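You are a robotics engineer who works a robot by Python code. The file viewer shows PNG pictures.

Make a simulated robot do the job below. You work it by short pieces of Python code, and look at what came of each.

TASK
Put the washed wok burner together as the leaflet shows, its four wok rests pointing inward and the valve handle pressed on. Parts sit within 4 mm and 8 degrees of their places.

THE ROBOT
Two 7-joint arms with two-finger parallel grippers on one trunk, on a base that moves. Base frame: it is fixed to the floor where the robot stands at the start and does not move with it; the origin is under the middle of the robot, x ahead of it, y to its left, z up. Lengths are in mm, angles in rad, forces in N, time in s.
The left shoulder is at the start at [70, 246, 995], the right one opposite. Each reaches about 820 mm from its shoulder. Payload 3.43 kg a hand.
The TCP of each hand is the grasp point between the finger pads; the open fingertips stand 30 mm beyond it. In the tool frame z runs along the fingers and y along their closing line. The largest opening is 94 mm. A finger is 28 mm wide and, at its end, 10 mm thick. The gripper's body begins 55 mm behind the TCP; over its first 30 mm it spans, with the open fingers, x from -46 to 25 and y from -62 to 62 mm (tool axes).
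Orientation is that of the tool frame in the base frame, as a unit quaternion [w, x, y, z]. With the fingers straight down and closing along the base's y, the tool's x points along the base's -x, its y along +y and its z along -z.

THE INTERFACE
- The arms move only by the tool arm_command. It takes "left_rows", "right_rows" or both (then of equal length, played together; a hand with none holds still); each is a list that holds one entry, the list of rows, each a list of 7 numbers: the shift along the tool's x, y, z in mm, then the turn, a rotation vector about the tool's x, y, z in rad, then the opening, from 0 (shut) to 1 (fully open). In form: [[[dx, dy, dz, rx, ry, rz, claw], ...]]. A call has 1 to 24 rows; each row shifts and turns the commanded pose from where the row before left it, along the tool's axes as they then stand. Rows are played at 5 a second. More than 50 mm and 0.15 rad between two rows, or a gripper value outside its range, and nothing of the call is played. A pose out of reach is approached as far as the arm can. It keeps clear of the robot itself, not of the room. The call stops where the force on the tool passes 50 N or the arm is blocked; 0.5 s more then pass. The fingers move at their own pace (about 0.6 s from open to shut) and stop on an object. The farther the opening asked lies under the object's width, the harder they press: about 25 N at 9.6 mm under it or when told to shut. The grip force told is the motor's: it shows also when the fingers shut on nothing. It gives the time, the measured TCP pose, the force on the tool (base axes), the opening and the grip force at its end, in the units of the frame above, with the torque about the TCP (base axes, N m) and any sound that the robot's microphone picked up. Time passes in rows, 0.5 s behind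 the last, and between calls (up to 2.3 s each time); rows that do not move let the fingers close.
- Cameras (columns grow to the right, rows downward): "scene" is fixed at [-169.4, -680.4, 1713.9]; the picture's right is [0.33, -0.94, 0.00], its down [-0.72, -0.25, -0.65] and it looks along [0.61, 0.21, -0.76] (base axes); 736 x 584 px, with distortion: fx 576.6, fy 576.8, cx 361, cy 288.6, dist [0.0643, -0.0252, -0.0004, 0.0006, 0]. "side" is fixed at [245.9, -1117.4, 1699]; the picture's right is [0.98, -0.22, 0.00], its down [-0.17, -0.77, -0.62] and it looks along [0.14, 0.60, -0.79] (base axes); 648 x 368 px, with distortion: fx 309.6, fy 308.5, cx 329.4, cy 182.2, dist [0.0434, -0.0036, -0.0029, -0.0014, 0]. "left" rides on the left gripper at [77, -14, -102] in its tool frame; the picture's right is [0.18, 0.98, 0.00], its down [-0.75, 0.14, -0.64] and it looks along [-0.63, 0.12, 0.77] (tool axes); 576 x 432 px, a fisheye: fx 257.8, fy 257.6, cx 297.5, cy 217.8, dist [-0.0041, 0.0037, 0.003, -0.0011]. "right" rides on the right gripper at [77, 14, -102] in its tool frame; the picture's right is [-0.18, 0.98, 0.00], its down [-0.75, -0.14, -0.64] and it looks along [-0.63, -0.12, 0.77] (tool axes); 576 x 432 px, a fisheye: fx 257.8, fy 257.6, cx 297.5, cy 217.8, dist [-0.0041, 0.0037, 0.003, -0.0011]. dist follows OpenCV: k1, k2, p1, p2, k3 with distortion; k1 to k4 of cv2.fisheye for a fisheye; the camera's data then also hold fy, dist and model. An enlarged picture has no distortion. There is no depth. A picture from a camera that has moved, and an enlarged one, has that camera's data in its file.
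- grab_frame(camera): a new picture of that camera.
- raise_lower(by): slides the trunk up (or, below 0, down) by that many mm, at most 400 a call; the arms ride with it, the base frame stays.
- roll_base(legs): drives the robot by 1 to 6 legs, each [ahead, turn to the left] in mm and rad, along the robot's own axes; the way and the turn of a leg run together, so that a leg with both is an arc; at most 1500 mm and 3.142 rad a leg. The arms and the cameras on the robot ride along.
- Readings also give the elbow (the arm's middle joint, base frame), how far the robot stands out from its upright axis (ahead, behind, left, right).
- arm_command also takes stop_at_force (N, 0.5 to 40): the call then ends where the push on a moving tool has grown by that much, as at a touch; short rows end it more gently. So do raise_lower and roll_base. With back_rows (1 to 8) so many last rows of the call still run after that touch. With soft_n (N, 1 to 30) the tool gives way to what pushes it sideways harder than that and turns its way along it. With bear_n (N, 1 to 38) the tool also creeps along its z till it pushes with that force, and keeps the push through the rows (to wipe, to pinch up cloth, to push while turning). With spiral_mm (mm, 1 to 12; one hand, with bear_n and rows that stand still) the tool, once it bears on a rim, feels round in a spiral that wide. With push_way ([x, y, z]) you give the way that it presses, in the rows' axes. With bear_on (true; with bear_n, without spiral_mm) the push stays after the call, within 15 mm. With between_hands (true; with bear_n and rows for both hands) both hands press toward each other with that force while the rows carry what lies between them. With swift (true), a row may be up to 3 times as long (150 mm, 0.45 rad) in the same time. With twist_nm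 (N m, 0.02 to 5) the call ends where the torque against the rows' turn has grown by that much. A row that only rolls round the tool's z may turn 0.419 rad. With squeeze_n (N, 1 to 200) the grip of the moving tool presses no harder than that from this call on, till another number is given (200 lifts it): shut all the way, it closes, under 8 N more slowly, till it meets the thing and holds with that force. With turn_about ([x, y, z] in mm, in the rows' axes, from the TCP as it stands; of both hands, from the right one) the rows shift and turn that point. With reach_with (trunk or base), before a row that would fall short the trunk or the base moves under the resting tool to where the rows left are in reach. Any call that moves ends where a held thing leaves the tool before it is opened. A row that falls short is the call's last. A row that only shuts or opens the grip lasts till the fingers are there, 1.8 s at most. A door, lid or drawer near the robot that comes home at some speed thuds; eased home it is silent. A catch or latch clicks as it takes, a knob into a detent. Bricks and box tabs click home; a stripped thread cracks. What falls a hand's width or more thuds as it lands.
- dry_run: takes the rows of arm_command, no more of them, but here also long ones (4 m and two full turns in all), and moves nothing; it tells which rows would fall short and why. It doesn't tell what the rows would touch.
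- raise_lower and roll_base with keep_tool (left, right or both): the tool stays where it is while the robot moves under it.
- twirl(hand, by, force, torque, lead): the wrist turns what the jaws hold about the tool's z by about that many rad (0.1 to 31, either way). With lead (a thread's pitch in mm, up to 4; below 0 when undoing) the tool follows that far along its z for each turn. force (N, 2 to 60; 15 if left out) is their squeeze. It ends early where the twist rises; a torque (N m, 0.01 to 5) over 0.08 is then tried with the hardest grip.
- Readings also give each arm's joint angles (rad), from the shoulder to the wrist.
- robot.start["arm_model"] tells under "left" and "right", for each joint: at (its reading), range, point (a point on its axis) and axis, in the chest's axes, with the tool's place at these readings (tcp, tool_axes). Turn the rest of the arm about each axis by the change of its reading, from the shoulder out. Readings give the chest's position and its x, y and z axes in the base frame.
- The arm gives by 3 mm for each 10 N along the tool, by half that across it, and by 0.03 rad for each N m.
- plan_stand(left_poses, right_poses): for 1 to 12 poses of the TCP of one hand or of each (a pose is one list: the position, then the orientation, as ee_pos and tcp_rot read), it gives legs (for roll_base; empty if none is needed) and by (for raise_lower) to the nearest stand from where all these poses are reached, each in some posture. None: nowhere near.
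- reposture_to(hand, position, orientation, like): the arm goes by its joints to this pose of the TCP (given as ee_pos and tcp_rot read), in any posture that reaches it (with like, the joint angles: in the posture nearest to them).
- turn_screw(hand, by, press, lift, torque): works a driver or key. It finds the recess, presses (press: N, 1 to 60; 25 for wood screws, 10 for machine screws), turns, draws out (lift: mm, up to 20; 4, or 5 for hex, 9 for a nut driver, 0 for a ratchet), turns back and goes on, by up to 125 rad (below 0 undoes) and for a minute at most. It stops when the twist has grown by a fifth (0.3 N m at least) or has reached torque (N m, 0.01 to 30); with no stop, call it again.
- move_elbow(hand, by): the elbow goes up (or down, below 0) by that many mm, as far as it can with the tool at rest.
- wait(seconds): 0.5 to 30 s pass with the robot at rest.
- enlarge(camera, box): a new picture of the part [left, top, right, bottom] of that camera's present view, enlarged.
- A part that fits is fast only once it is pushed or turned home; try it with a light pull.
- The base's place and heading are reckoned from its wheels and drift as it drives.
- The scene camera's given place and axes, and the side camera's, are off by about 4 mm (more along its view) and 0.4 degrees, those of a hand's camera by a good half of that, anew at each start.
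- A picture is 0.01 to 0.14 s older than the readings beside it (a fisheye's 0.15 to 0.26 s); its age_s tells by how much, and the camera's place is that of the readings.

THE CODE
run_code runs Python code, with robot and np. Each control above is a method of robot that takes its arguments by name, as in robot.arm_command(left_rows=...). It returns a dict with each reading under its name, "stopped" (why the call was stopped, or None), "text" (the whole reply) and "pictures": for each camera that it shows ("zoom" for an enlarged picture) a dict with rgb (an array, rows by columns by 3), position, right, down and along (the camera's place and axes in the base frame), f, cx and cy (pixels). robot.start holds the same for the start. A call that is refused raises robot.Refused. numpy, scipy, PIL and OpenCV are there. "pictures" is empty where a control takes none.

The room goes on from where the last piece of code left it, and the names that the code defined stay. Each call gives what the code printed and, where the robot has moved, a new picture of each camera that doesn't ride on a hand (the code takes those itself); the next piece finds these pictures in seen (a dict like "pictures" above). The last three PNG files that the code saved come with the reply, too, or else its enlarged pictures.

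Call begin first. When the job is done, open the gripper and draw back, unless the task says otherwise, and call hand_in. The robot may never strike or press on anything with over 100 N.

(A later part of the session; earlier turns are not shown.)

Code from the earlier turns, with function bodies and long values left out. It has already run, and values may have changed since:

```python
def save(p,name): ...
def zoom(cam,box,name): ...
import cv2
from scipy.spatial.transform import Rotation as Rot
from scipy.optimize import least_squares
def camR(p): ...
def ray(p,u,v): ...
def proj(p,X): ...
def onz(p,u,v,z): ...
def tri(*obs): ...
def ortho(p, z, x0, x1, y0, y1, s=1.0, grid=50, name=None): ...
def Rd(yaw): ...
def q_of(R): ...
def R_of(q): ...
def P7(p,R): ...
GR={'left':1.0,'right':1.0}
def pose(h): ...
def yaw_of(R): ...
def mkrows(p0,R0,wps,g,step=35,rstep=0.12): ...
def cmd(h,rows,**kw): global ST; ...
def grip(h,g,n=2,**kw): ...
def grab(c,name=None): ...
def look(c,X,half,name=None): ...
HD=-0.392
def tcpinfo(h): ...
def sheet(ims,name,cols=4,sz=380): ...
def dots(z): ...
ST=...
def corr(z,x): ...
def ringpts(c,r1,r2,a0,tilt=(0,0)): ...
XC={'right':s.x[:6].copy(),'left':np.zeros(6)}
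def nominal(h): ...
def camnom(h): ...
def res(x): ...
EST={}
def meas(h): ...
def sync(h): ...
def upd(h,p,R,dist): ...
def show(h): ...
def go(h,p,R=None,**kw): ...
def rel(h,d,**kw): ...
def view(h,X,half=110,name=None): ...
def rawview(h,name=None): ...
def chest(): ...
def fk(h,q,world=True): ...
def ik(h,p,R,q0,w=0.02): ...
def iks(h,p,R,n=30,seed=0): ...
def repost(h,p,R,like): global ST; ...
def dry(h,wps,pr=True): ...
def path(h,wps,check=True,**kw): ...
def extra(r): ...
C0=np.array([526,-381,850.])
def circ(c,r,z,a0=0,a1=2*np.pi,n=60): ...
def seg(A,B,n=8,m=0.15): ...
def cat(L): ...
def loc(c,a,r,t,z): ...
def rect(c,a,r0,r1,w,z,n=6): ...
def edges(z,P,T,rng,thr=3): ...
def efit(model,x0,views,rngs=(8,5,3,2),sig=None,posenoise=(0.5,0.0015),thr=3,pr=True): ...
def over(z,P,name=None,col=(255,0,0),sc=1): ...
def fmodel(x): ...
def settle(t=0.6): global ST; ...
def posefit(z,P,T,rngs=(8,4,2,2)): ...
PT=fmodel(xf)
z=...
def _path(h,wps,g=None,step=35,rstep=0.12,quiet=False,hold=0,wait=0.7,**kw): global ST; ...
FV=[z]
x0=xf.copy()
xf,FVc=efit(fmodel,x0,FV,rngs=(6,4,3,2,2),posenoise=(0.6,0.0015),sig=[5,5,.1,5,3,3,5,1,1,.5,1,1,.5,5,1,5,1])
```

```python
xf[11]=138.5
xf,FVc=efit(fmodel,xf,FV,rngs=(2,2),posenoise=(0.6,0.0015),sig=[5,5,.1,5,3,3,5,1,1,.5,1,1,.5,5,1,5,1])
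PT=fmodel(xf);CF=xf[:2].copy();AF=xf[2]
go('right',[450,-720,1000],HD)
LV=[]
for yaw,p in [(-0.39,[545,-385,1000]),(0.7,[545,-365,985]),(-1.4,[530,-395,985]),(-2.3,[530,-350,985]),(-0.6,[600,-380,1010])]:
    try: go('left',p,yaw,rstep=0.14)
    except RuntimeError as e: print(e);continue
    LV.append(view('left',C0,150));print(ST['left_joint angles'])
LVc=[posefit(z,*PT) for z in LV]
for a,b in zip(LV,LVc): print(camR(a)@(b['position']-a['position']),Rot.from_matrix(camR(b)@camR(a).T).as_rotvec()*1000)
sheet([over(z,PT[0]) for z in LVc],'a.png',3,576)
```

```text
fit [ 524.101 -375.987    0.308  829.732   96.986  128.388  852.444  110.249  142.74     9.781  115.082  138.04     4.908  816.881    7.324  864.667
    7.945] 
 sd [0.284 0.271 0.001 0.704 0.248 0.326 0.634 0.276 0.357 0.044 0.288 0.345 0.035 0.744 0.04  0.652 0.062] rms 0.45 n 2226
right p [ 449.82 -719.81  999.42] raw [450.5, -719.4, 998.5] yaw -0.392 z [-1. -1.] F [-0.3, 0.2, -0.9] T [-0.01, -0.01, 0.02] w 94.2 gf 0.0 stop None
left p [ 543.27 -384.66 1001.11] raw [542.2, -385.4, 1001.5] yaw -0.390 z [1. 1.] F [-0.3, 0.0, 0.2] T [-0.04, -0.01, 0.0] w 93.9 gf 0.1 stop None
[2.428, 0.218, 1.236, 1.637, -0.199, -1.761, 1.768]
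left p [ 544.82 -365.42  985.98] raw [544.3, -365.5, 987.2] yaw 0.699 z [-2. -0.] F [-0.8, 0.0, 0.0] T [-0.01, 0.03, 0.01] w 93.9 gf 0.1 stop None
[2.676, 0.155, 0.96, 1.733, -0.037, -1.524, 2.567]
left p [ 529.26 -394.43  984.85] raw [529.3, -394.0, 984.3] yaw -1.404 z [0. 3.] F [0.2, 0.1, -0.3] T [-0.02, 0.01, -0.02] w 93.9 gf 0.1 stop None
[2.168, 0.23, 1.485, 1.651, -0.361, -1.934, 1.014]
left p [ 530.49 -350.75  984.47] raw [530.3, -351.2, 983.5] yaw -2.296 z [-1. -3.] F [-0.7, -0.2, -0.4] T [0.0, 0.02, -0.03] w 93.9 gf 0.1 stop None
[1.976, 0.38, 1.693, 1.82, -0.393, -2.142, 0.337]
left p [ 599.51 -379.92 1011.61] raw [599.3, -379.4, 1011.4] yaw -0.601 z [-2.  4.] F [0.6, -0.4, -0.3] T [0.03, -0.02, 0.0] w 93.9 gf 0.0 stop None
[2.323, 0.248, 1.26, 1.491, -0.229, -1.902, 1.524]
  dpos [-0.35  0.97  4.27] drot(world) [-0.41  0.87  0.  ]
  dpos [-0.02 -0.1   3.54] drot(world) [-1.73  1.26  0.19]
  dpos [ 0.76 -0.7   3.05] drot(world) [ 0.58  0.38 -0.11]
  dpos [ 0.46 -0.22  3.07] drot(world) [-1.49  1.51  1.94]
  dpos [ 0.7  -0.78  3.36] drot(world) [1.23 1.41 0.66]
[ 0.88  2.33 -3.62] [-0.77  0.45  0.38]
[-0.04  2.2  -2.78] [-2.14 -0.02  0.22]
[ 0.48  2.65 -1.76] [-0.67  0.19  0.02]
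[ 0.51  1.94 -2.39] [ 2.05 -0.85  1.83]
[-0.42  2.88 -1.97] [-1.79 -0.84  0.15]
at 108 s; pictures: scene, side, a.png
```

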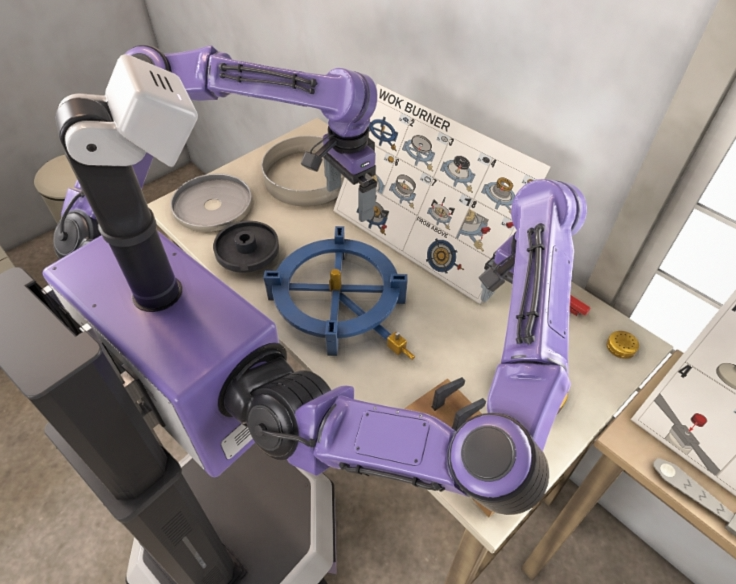

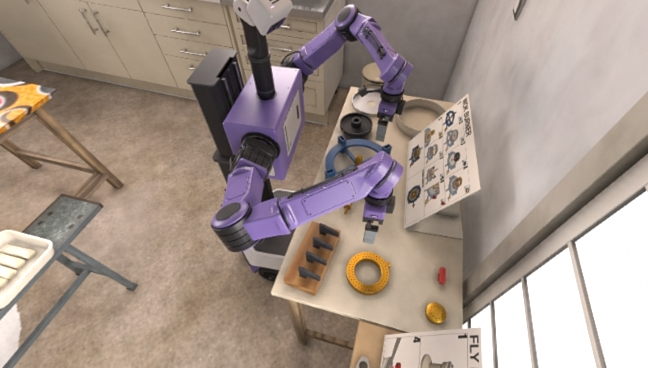

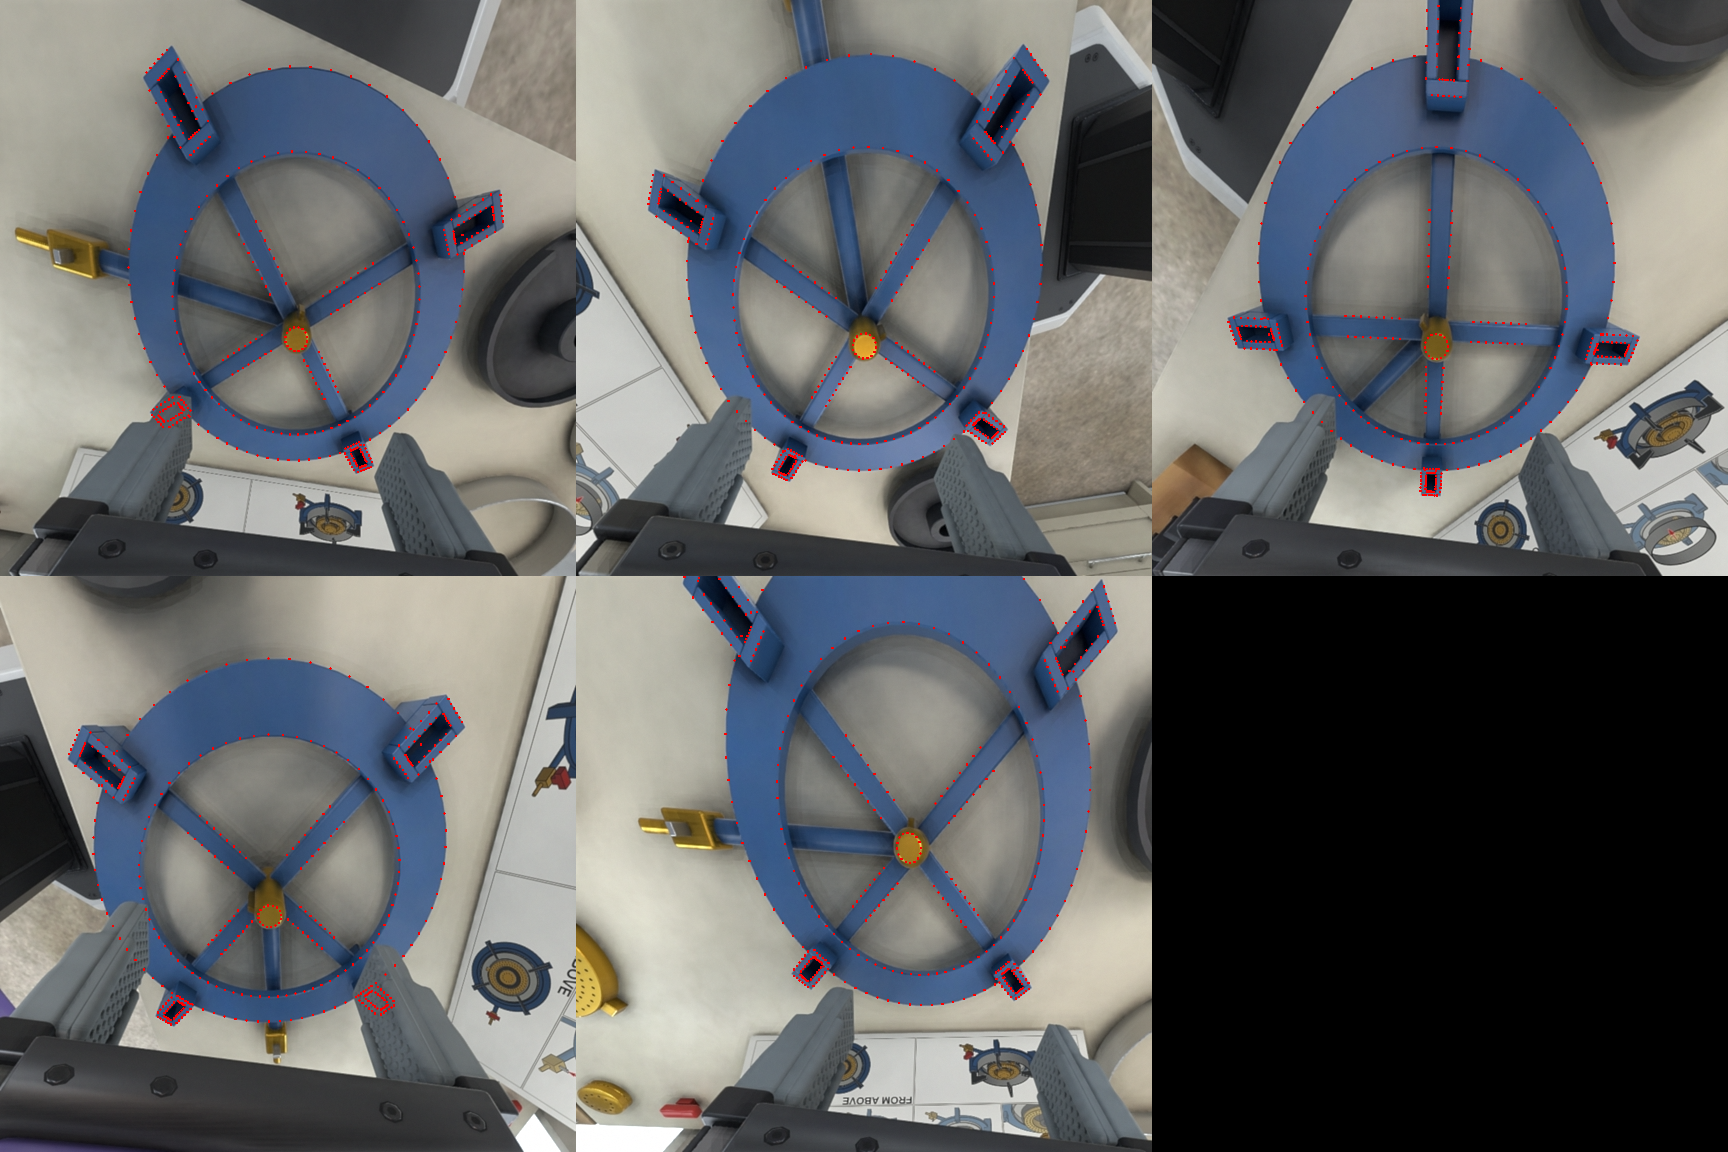

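```python
XC['left']=np.mean([np.r_[camR(a)@(b['position']-a['position']),Rot.from_matrix(camR(b)@camR(a).T).as_rotvec()] for a,b in zip(LV,LVc)],0)
print(XC['left'])
TV=[];BV=[];WV=[]
for yaw,p in [(-0.39,[600,-150,930]),(0.8,[640,-90,930]),(-0.39,[720,-10,930]),(-1.7,[690,-10,930]),(0.3,[790,-60,960])]:
    try: go('left',p,yaw,rstep=0.14)
    except RuntimeError as e: print(e);continue
    TV.append(view('left',[700,10,795],140));BV.append(view('left',[590,-125,805],115))
sheet(TV,'a.png',3,576);sheet(BV,'b.png',3,576)
```

```text
[ 0.28  2.4  -2.5  -0.   -0.    0.  ]
  [resync left [ 2.81  0.92 -2.62] [ 0.32 -0.05  2.16] ]
left p [ 602.81 -149.08  927.38] raw [603.2, -149.6, 927.1] yaw -0.392 z [-0. -0.] F [0.2, -0.8, -0.4] T [-0.01, -0.02, -0.01] w 93.9 gf 0.1 stop None
left p [638.33 -90.7  929.77] raw [637.9, -91.0, 929.8] yaw 0.800 z [-3. -1.] F [-0.8, 0.2, -0.2] T [-0.03, 0.05, 0.01] w 93.9 gf 0.0 stop None
left p [720.2   -9.1  930.27] raw [721.0, -8.7, 930.1] yaw -0.387 z [ 6. -1.] F [-0.1, 0.6, 0.4] T [-0.05, 0.01, 0.0] w 93.9 gf 0.1 stop None
left p [689.78 -10.69 930.5 ] raw [690.7, -11.1, 931.3] yaw -1.702 z [-1. -0.] F [0.8, 0.4, 0.1] T [-0.03, 0.03, 0.01] w 93.9 gf 0.0 stop None
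left p [790.74 -60.2  960.52] raw [790.9, -60.8, 960.9] yaw 0.300 z [-2.  0.] F [0.3, -0.4, 0.1] T [0.0, 0.01, 0.01] w 93.9 gf 0.0 stop None
at 124 s; pictures: scene, side, a.png, b.png
```

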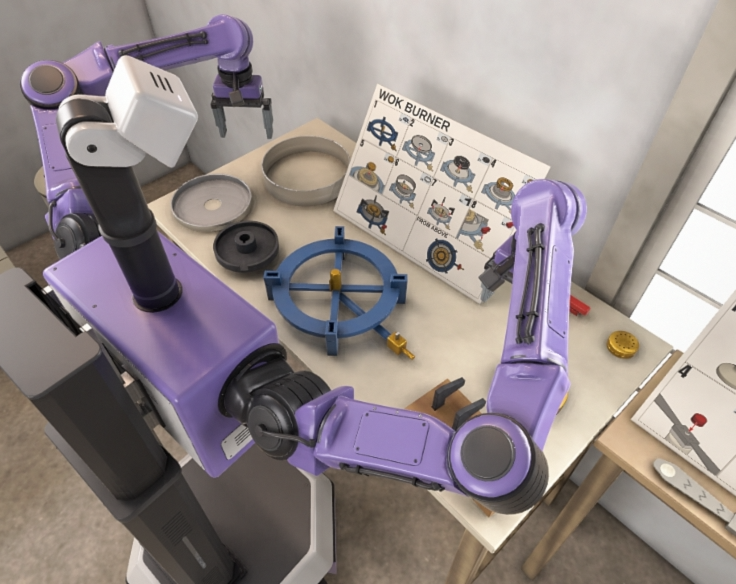

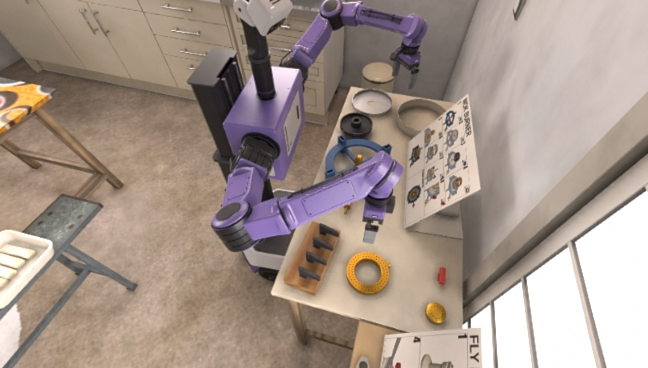

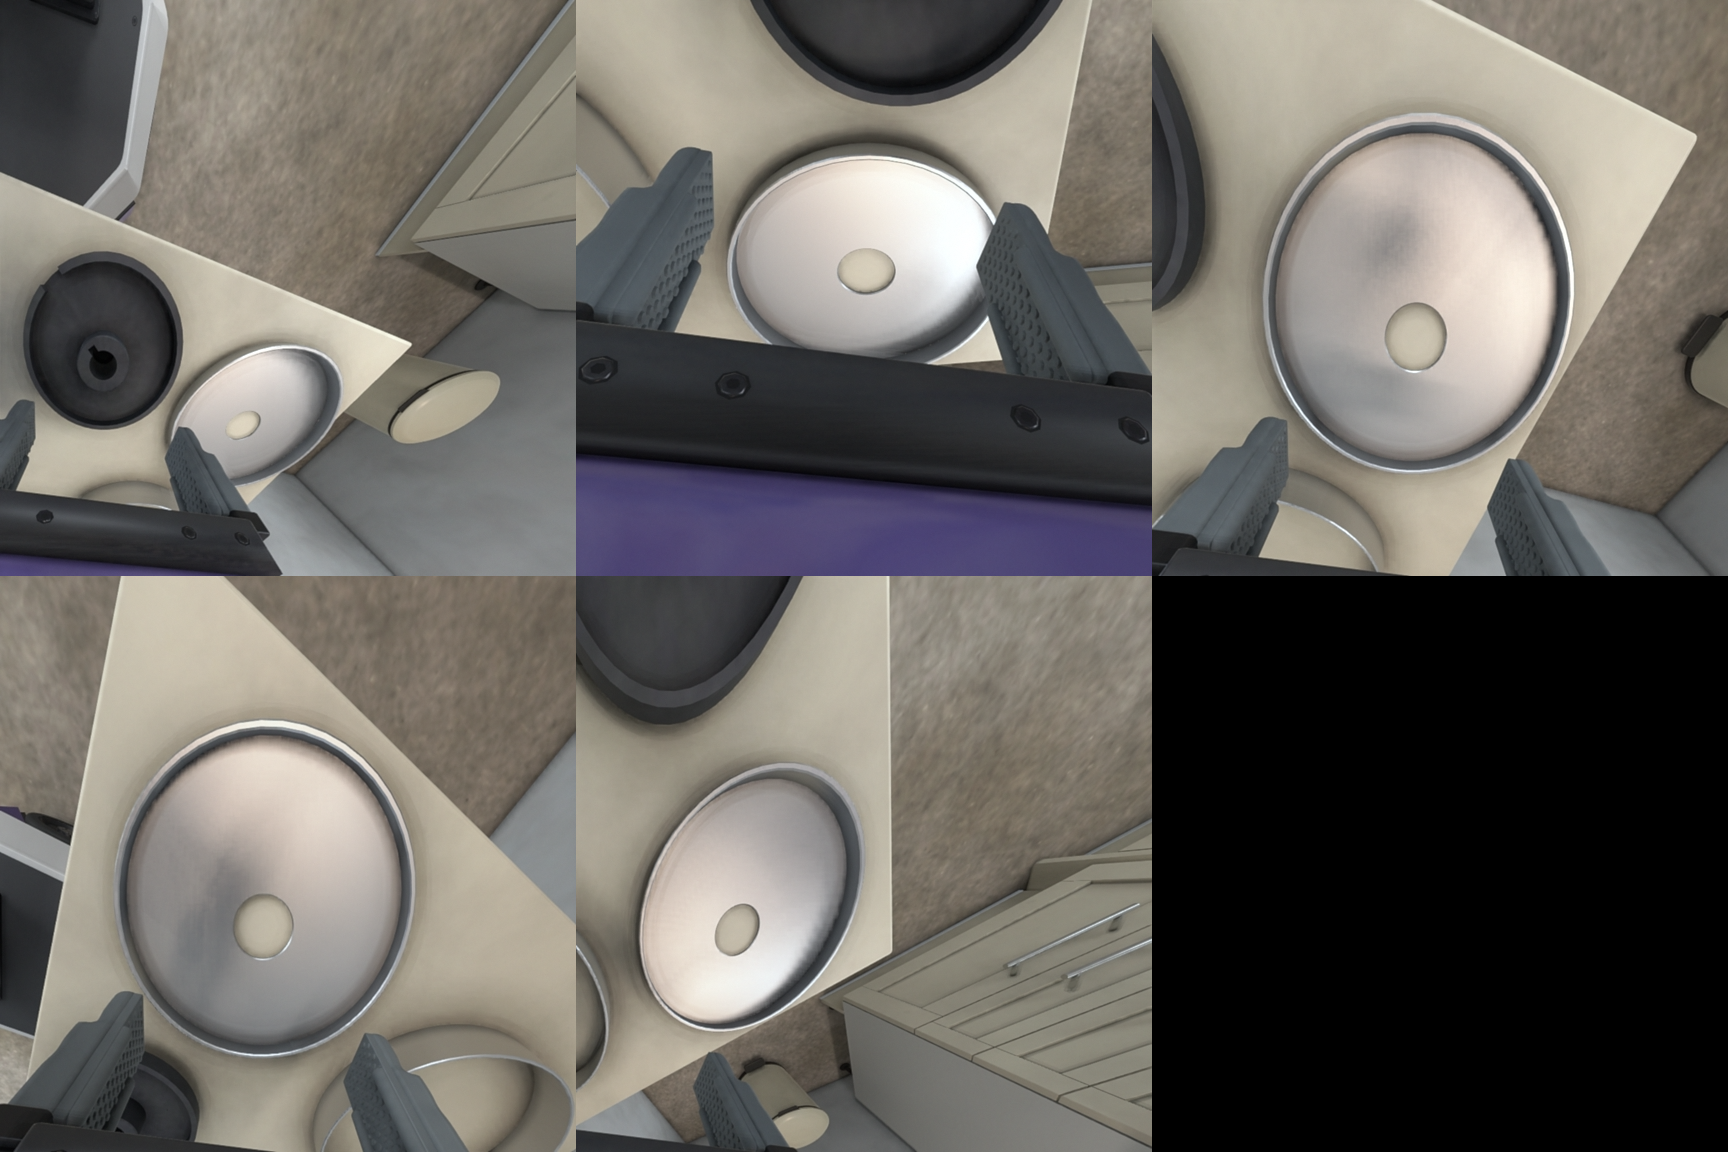

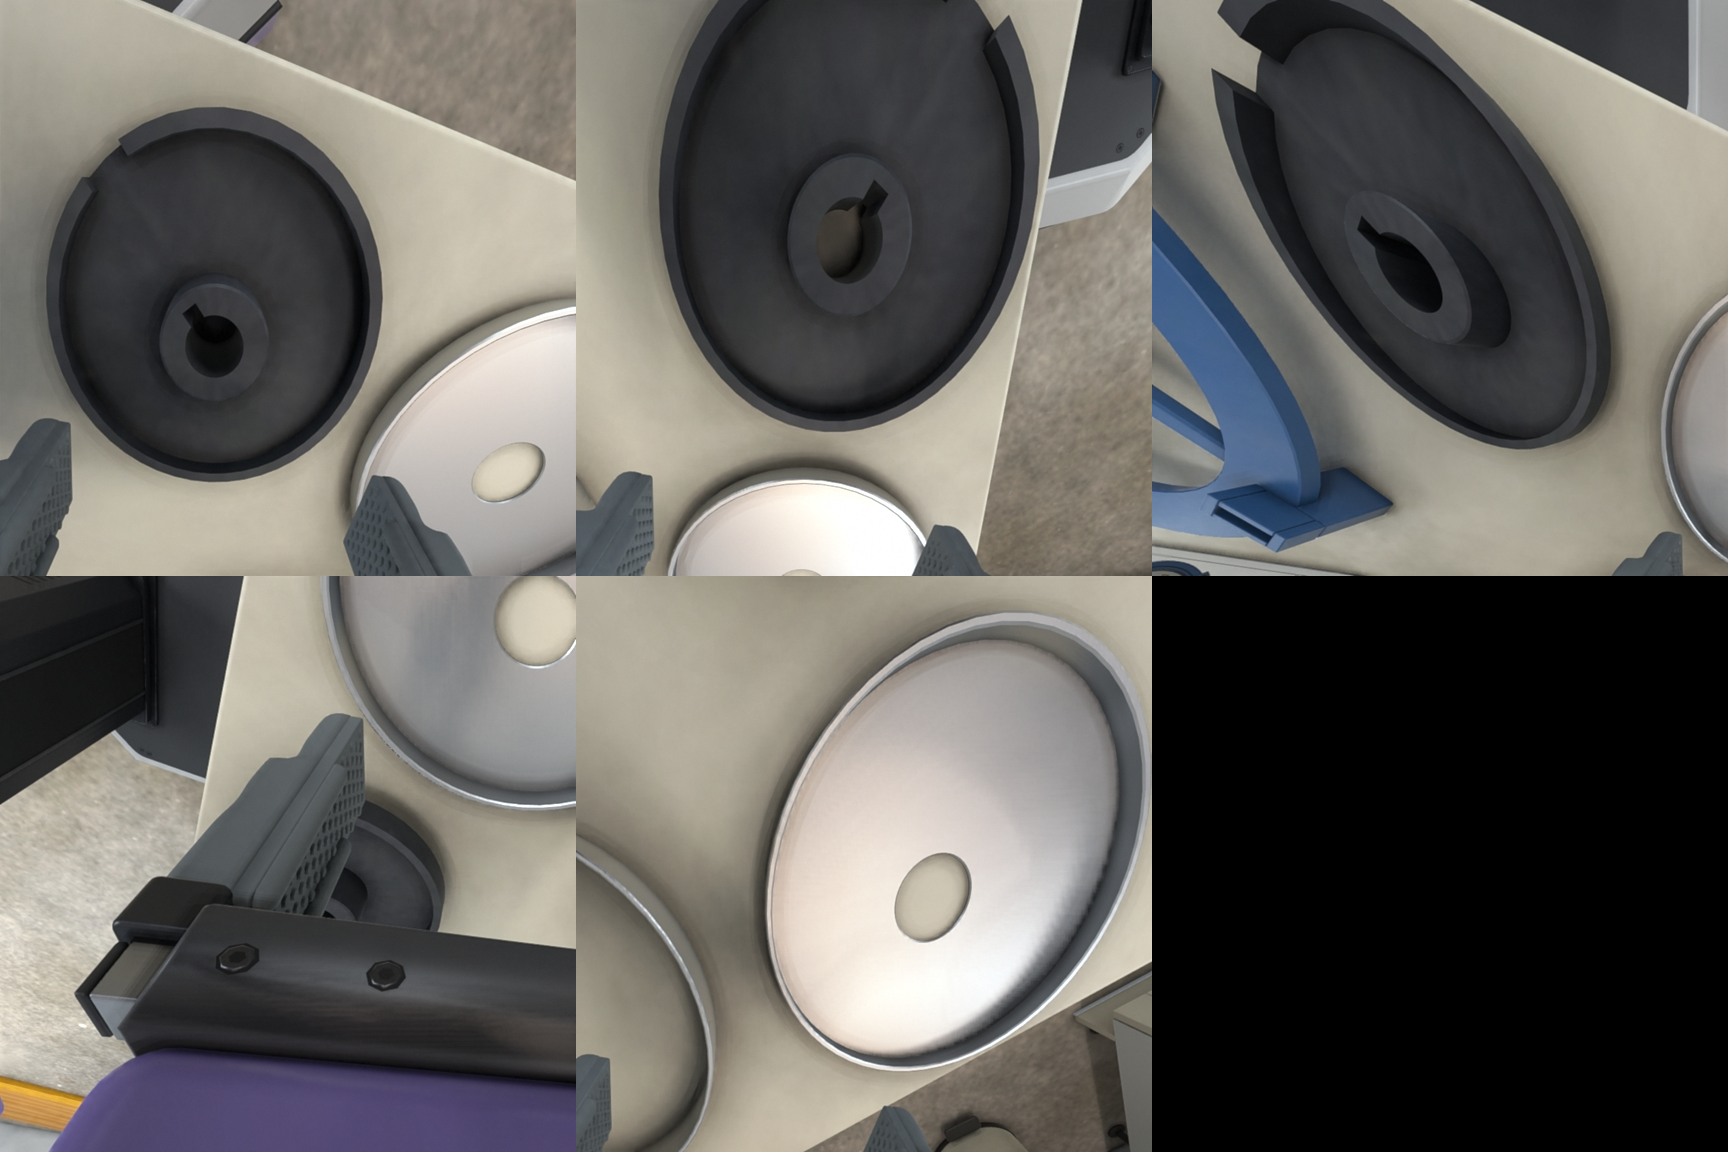

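```python
print('tray hole',tri((TV[0],243,424),(TV[1],290,271),(TV[2],264,337),(TV[3],263,351),(TV[4],161,353)))
print('hub top',tri((BV[0],214,345),(BV[1],273,240),(BV[2],257,272)))
print('notch a outer',tri((BV[0],120,139),(BV[1],433,17),(BV[2],67,14)))
print('notch b outer',tri((BV[0],87,177),(BV[2],60,69)))
print('table corner',tri((TV[0],411,344),(TV[2],545,135),(TV[4],315,376)))
def fitcirc(obs,x0):
    # obs: (view,[(u,v),...])
    def f(x):
        return np.array([np.linalg.norm(onz(z,u,v,x[2])[:2]-x[:2])-x[3] for z,L in obs for u,v in L])
    s=least_squares(f,x0);print(s.x,np.abs(s.fun).max().round(2));return s.x
fitcirc([(TV[2],[(265,113),(111,290),(421,290),(265,473)]),(TV[3],[(268,144),(116,310),(414,310),(265,480)]),(TV[1],[(152,270),(290,154)]),(TV[4],[(64,355),(287,280),(210,187),(140,455)])],[700,10,800,92])
fitcirc([(BV[0],[(215,107),(47,300),(382,300),(215,481)]),(BV[1],[(83,190),(463,190),(260,431)])],[590,-125,805,75])
```

```text
tray hole (array([695.08,   9.53, 781.89]), [1.2, 1.4, 0.5, 0.9, 1.4])
hub top (array([ 575.37, -145.91,  834.53]), [0.5, 1.0, 0.7])
notch a outer (array([ 508.72, -163.91,  819.44]), [0.3, 0.5, 0.3])
notch b outer (array([ 515.93, -178.17,  821.56]), [0.3, 0.3])
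table corner (array([635.13, 163.22, 778.67]), [0.4, 0.7, 0.6])
[695.83   9.18 798.7   93.72] 1.19
[ 576.01 -145.65  818.48   70.11] 0.43
at 124 s; pictures: none, as the robot has not moved
```

```python
def efit(model,x0,views,rngs=(8,5,3,2),sig=None,posenoise=(0.6,0.0015),thr=3,pr=True):
    x0=np.array(x0,float);nx=len(x0);x=np.r_[x0,np.zeros(6*len(views))]
    sig=np.full(nx,20.) if sig is None else np.array(sig,float)
    for z in views:
        if 'sm' not in z: z['sm']=cv2.GaussianBlur(z['rgb'].astype(np.float32),(0,0),0.8)
    sc=np.r_[np.minimum(sig,1),np.tile([1,1,1,.003,.003,.003],len(views))]
    for rng in rngs:
        P,T=model(x[:nx]);E=[edges(corr(z,x[nx+6*i:nx+6*i+6]),P,T,rng,thr) for i,z in enumerate(views)]
        def raw(x):
            P,T=model(x[:nx])
            return np.concatenate([((proj(corr(z,x[nx+6*i:nx+6*i+6]),P[ok])-e[ok])*n[ok]).sum(1) for i,(z,(e,n,ok)) in enumerate(zip(views,E))])
        pw=1/np.r_[sig,np.tile([posenoise[0]]*3+[posenoise[1]]*3,len(views))];xp=np.r_[x0,np.zeros(6*len(views))]
        r=raw(x);J=np.stack([(raw(x+np.eye(len(x))[k]*sc[k]*0.01)-r)/(sc[k]*0.01) for k in range(len(x))],1)
        dx=np.zeros(len(x));c=max(0.5,rng/4)
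        for it in range(25):
            w=1/(1+((r+J@dx)/c)**2)/0.5
            A=(J*w[:,None]).T@J+np.diag(pw**2);dx=-np.linalg.solve(A,J.T@(w*r)+pw**2*(x-xp))
        x=x+dx
    sd=np.sqrt(np.diag(np.linalg.inv(A)))
    if pr: print('fit',np.array2string(x[:nx],precision=3),'\n sd',np.array2string(sd[:nx],precision=3),'med %.2f'%np.median(np.abs(r+J@dx)),'n',len(r))
    return x[:nx],[corr(z,x[nx+6*i:nx+6*i+6]) for i,z in enumerate(views)]
xf,_=efit(fmodel,xf,FV+LV[:0],rngs=(2,2,2),sig=[5,5,.1,5,3,3,5,2,2,.5,2,2,.5,5,1,5,1])
def tmodel(x): return cat([circ(x,x[3],x[2],n=72),circ(x,x[4],x[2],n=72),circ(x,x[6],x[5],n=30),circ(x,x[4],x[5],n=40)])
TVa=TV[1:]+[BV[4]]
xt,TVc=efit(tmodel,[695.5,9.3,798.7,93.7,90.7,782,19],TVa,rngs=(4,3,2,2))
sheet([over(z,tmodel(xt)[0]) for z in TVc],'a.png',3,576)
def bmodel(x):
    c=x[:2];a=x[2]
    L=[circ(c,x[4],x[3],a+0.2,a+2*np.pi-0.2,n=60),circ(c,x[5],x[3],a+0.2,a+2*np.pi-0.2,n=60),circ(c,x[7],x[6],n=30),circ(c,x[8],x[6],a+0.45,a+2*np.pi-0.3,n=20)]
    for sg in(-1,1):
        L+=[seg(loc(c,a,x[5],sg*x[9],x[3]),loc(c,a,x[4]-1,sg*x[9],x[3]),6),seg(loc(c,a,x[8],sg*x[10],x[6]),loc(c,a,x[11],sg*x[10],x[6]),6)]
    L.append(seg(loc(c,a,x[11],-x[10],x[6]),loc(c,a,x[11],x[10],x[6]),5))
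    return cat(L)
a0=np.arctan2(-171+145.8,512.3-575.7)
xb,BVc=efit(bmodel,[575.7,-145.8,a0,819,70,65,834.5,22,11.5,8,3,17],BV[:3],rngs=(4,3,2,2),thr=1.5)
sheet([over(z,bmodel(xb)[0]) for z in BVc],'b.png',3,576)
```

```text
fit [ 523.995 -376.044    0.308  830.638   96.693  127.948  853.201  109.887  142.295    9.743  114.71   137.61     4.895  817.817    7.289  865.355
    7.916] 
 sd [0.289 0.271 0.001 0.818 0.293 0.386 0.738 0.328 0.425 0.046 0.342 0.411 0.035 0.858 0.04  0.733 0.059] med 0.24 n 2186
fit [695.667   9.136 798.236  93.654  91.49  782.149  20.706] 
 sd [0.333 0.385 0.893 0.307 0.3   0.949 0.082] med 0.42 n 977
fit [ 575.984 -145.817   -2.746  818.819   70.124   65.09   834.743   21.941   11.652    8.505    3.13    17.071] 
 sd [0.386 0.441 0.001 1.02  0.303 0.281 0.94  0.099 0.061 0.068 0.048 0.096] med 0.02 n 552
at 124 s; pictures: a.png, b.png
```

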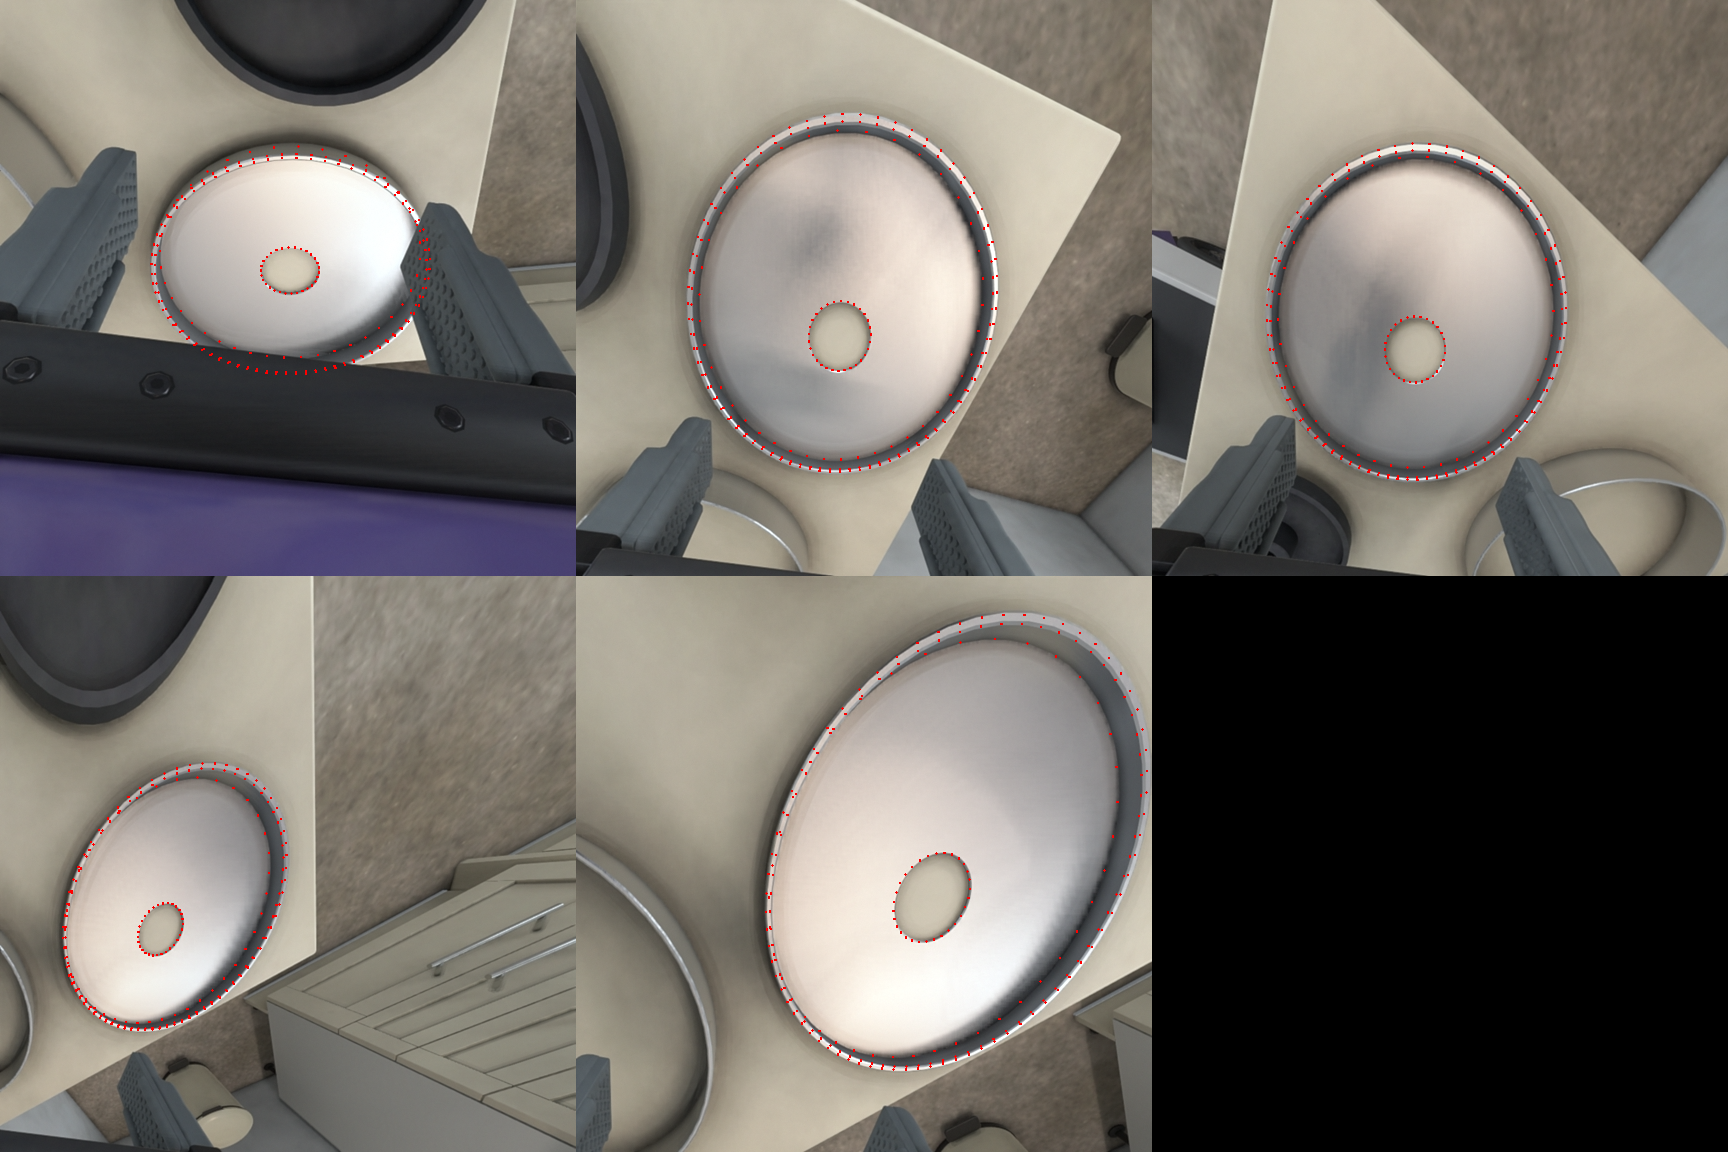

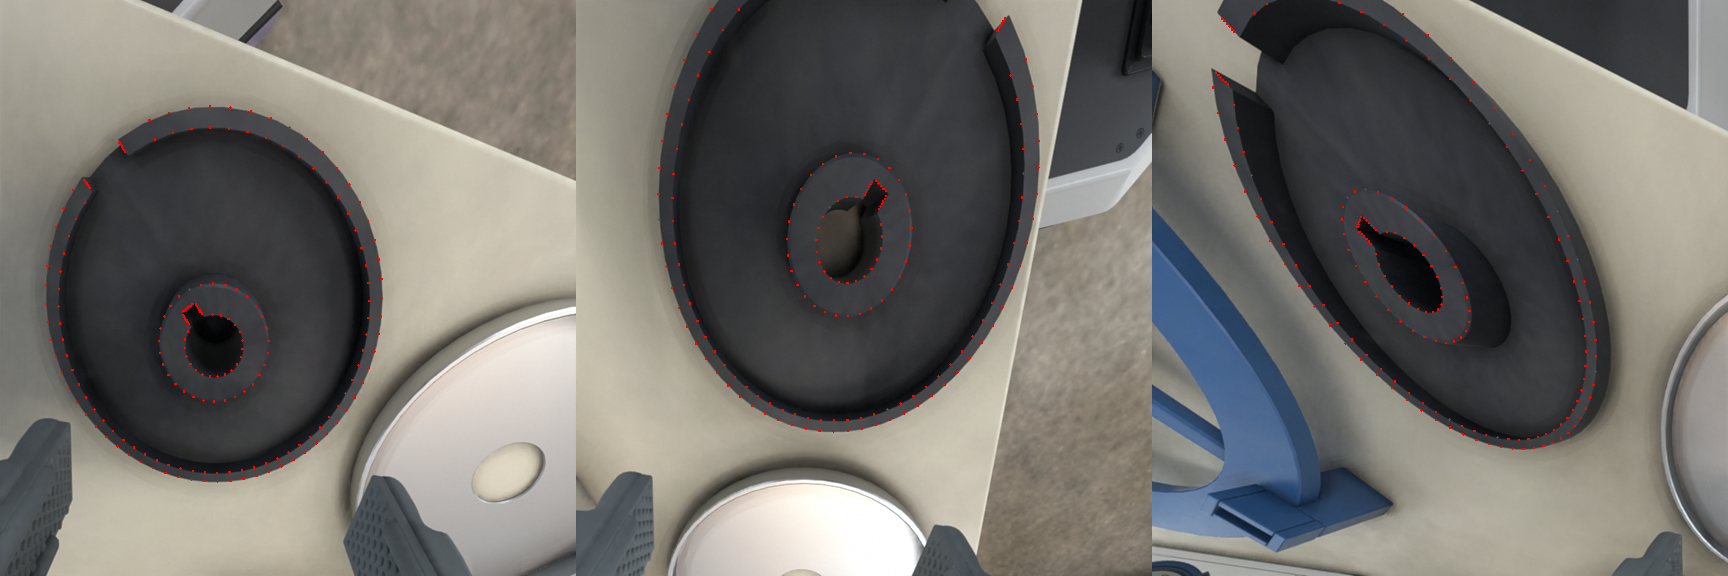

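```python
def dvec(a): return np.array([np.cos(a),np.sin(a),0])
aT=AF+np.pi/4;yT=aT-np.pi/2
gT=np.r_[xt[:2],0]+92.3*dvec(aT)
go('left',gT+[0,0,900],float(yT),g=0.3)
go('left',gT+[0,0,835],float(yT))
z=rawview('left','a.png')
go('left',gT+[0,0,820],float(yT))
go('left',gT+[0,0,806],float(yT),step=1.5,stop_at_force=3)
z=rawview('left','b.png')
```

```text
left p [739.62  91.48 900.16] raw [741.3, 91.8, 900.5] yaw -0.477 z [-4.  1.] F [-0.4, 1.5, -0.9] T [-0.02, 0.0, 0.03] w 27.8 gf 0.1 stop None
left p [737.48  90.66 835.73] raw [736.8, 89.8, 836.8] yaw -0.476 z [ 3. -2.] F [-0.5, -0.1, -0.9] T [0.03, 0.02, 0.01] w 27.8 gf 0.0 stop None
left p [737.87  91.17 820.08] raw [737.9, 91.2, 820.2] yaw -0.477 z [1. 2.] F [-0.3, 0.5, 0.1] T [0.02, -0.02, 0.0] w 27.8 gf 0.0 stop None
  >> stopped in row 7 (left hand): the force on the tool changed by as much as was asked; the commanded pose now lies on the row's line, as far along as the tool got
left p [736.93  90.9  813.07] raw [736.6, 91.1, 813.4] yaw -0.477 z [2. 5.] F [-0.5, -0.3, 0.1] T [-0.03, 0.02, -0.01] w 28.0 gf 0.1 stop stopped in row 7 (left hand): the force on the tool changed by as much as was asked; the commanded pose now lies on the row's line, as far along as the tool got
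at 133 s; pictures: scene, side, a.png, b.png
```

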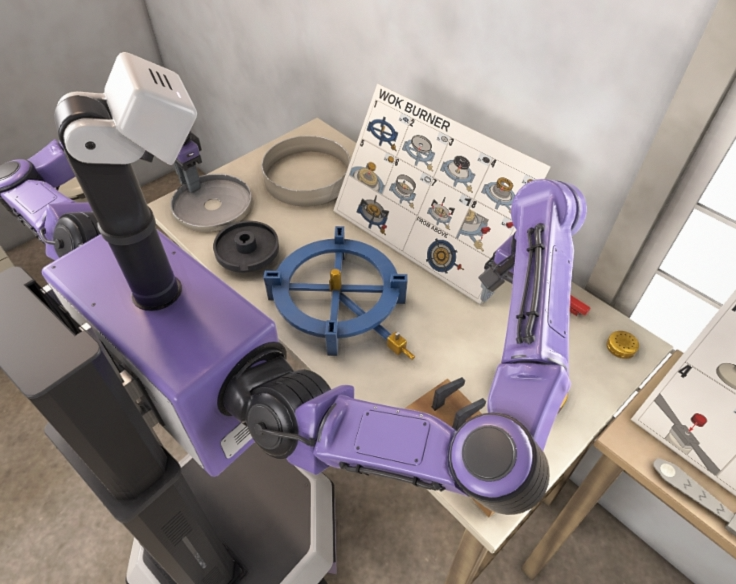

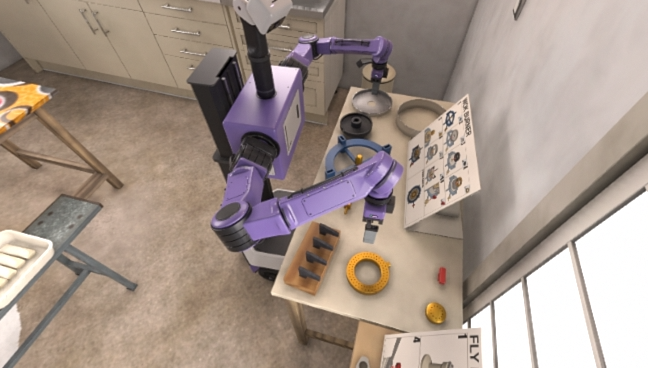

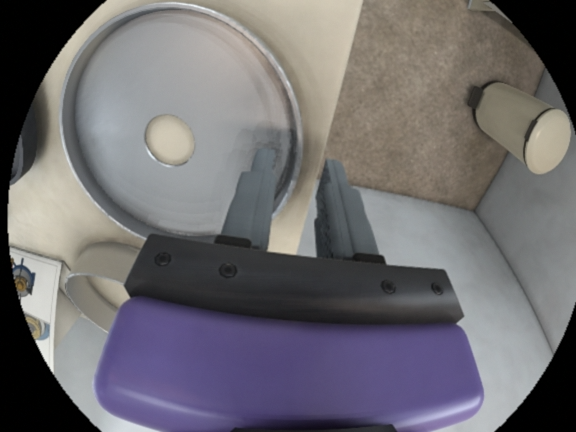

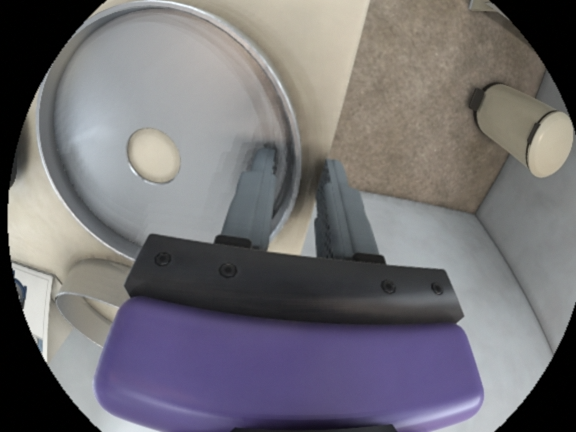

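```python
go('left',gT+[0,0,815],float(yT))
grip('left',0.0,n=4)
settle(0.7);show('left')
rel('left',[0,0,15],step=4)
settle(1.0);show('left')
z=view('left',np.r_[xt[:2],800],140,'a.png')
```

```text
left p [738.1   92.06 815.  ] raw [738.9, 93.0, 814.8] yaw -0.477 z [-1. -3.] F [-0.3, -0.6, 0.1] T [0.0, 0.01, -0.01] w 28.1 gf 0.0 stop None
left p [738.1   92.06 815.  ] raw [738.7, 91.7, 815.2] yaw -0.477 z [-1. -3.] F [0.9, 0.4, -0.1] T [0.03, -0.07, 0.02] w 4.3 gf 25.0 stop None
left p [738.1   92.06 815.  ] raw [738.6, 91.7, 815.2] yaw -0.477 z [-1. -3.] F [0.7, 0.6, 0.3] T [0.17, 0.07, 0.04] w 4.3 gf 25.3 stop None
left p [738.15  92.12 830.16] raw [738.7, 92.4, 830.1] yaw -0.477 z [-2. -2.] F [0.6, -0.1, -2.6] T [0.17, -0.11, 0.01] w 4.3 gf 25.0 stop None
left p [738.15  92.12 830.16] raw [738.7, 92.4, 830.0] yaw -0.477 z [-2. -2.] F [-0.5, 1.2, -2.5] T [0.16, -0.13, 0.01] w 4.3 gf 25.9 stop None
at 139 s; pictures: scene, side, a.png
```

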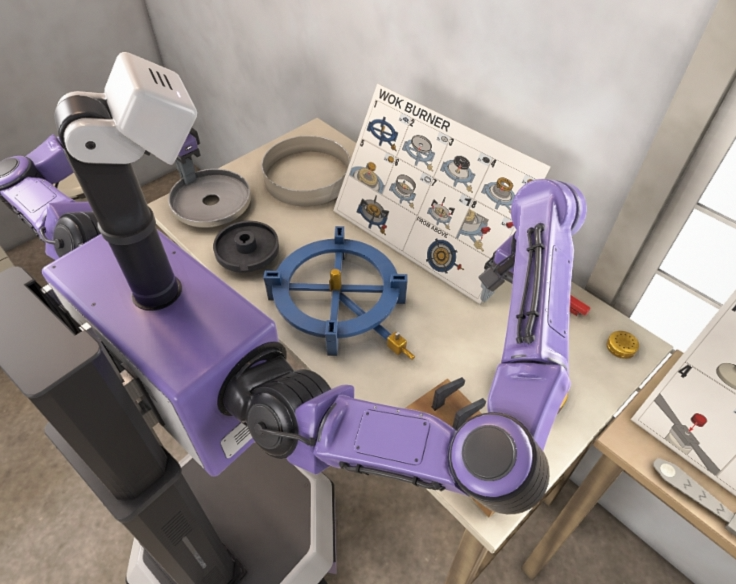

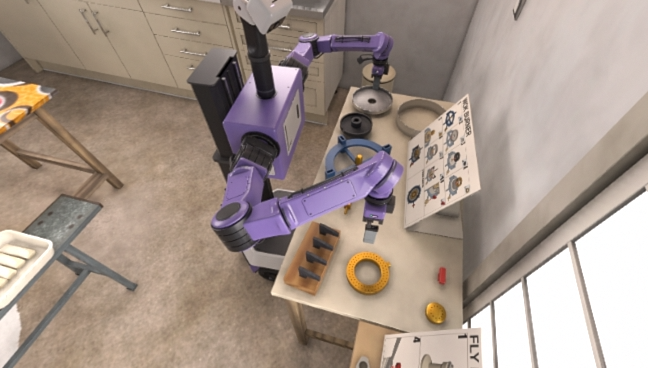

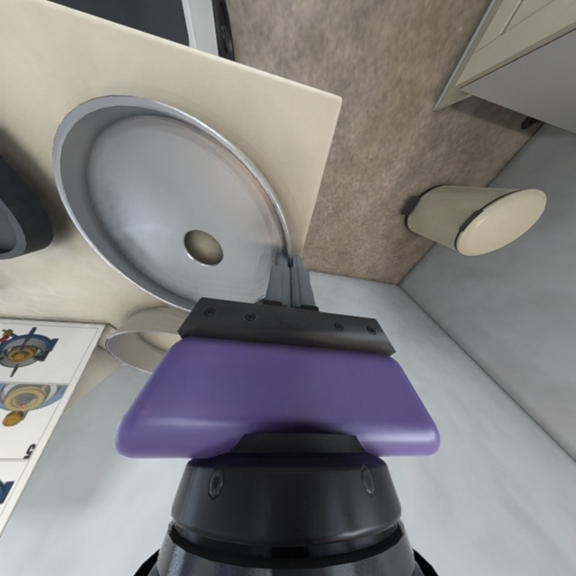

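```python
def rigid(PT,c,rv):
    R=Rot.from_rotvec(rv).as_matrix();return PT[0]@R.T+c,PT[1]@R.T
TRAY=cat([circ([0,0],93.65,18.2,n=72),circ([0,0],91.3,18.2,n=72),circ([0,0],20.7,2.1,n=40)])
def heldfit(views,PT,c0,rv0=(0,0,0),rngs=(10,6,4,2,2),sig=(5,5,5,.05,.05,.05),thr=3):
    x,_=efit(lambda x:rigid(PT,x[:3],x[3:]),np.r_[c0,rv0],views,rngs=rngs,sig=sig,posenoise=(0.01,0.00002),thr=thr)
    return x
rel('left',[0,0,90],step=15)
c0=EST['left']['p']-92.3*dvec(aT)+[0,0,-35]
z=view('left',c0,120);z2=rawview('left');z3=view('left',c0,50)
xh=heldfit([z,z2,z3],TRAY,c0)
print(xh[:3]-EST['left']['p'])
sheet([over(zz,rigid(TRAY,xh[:3],xh[3:])[0]) for zz in (z,z2,z3)],'a.png',3,576)
```

```text
left p [738.65  92.52 920.34] raw [738.8, 92.6, 920.7] yaw -0.477 z [-2. -4.] F [-0.4, -0.1, -1.7] T [0.16, -0.12, 0.03] w 4.4 gf 24.1 stop None
fit [695.97   11.492 887.317   0.018   0.003  -0.001] 
 sd [0.023 0.047 0.07  0.001 0.001 0.05 ] med 0.50 n 333
[-42.68 -81.02 -33.02]
at 141 s; pictures: scene, side, a.png
```

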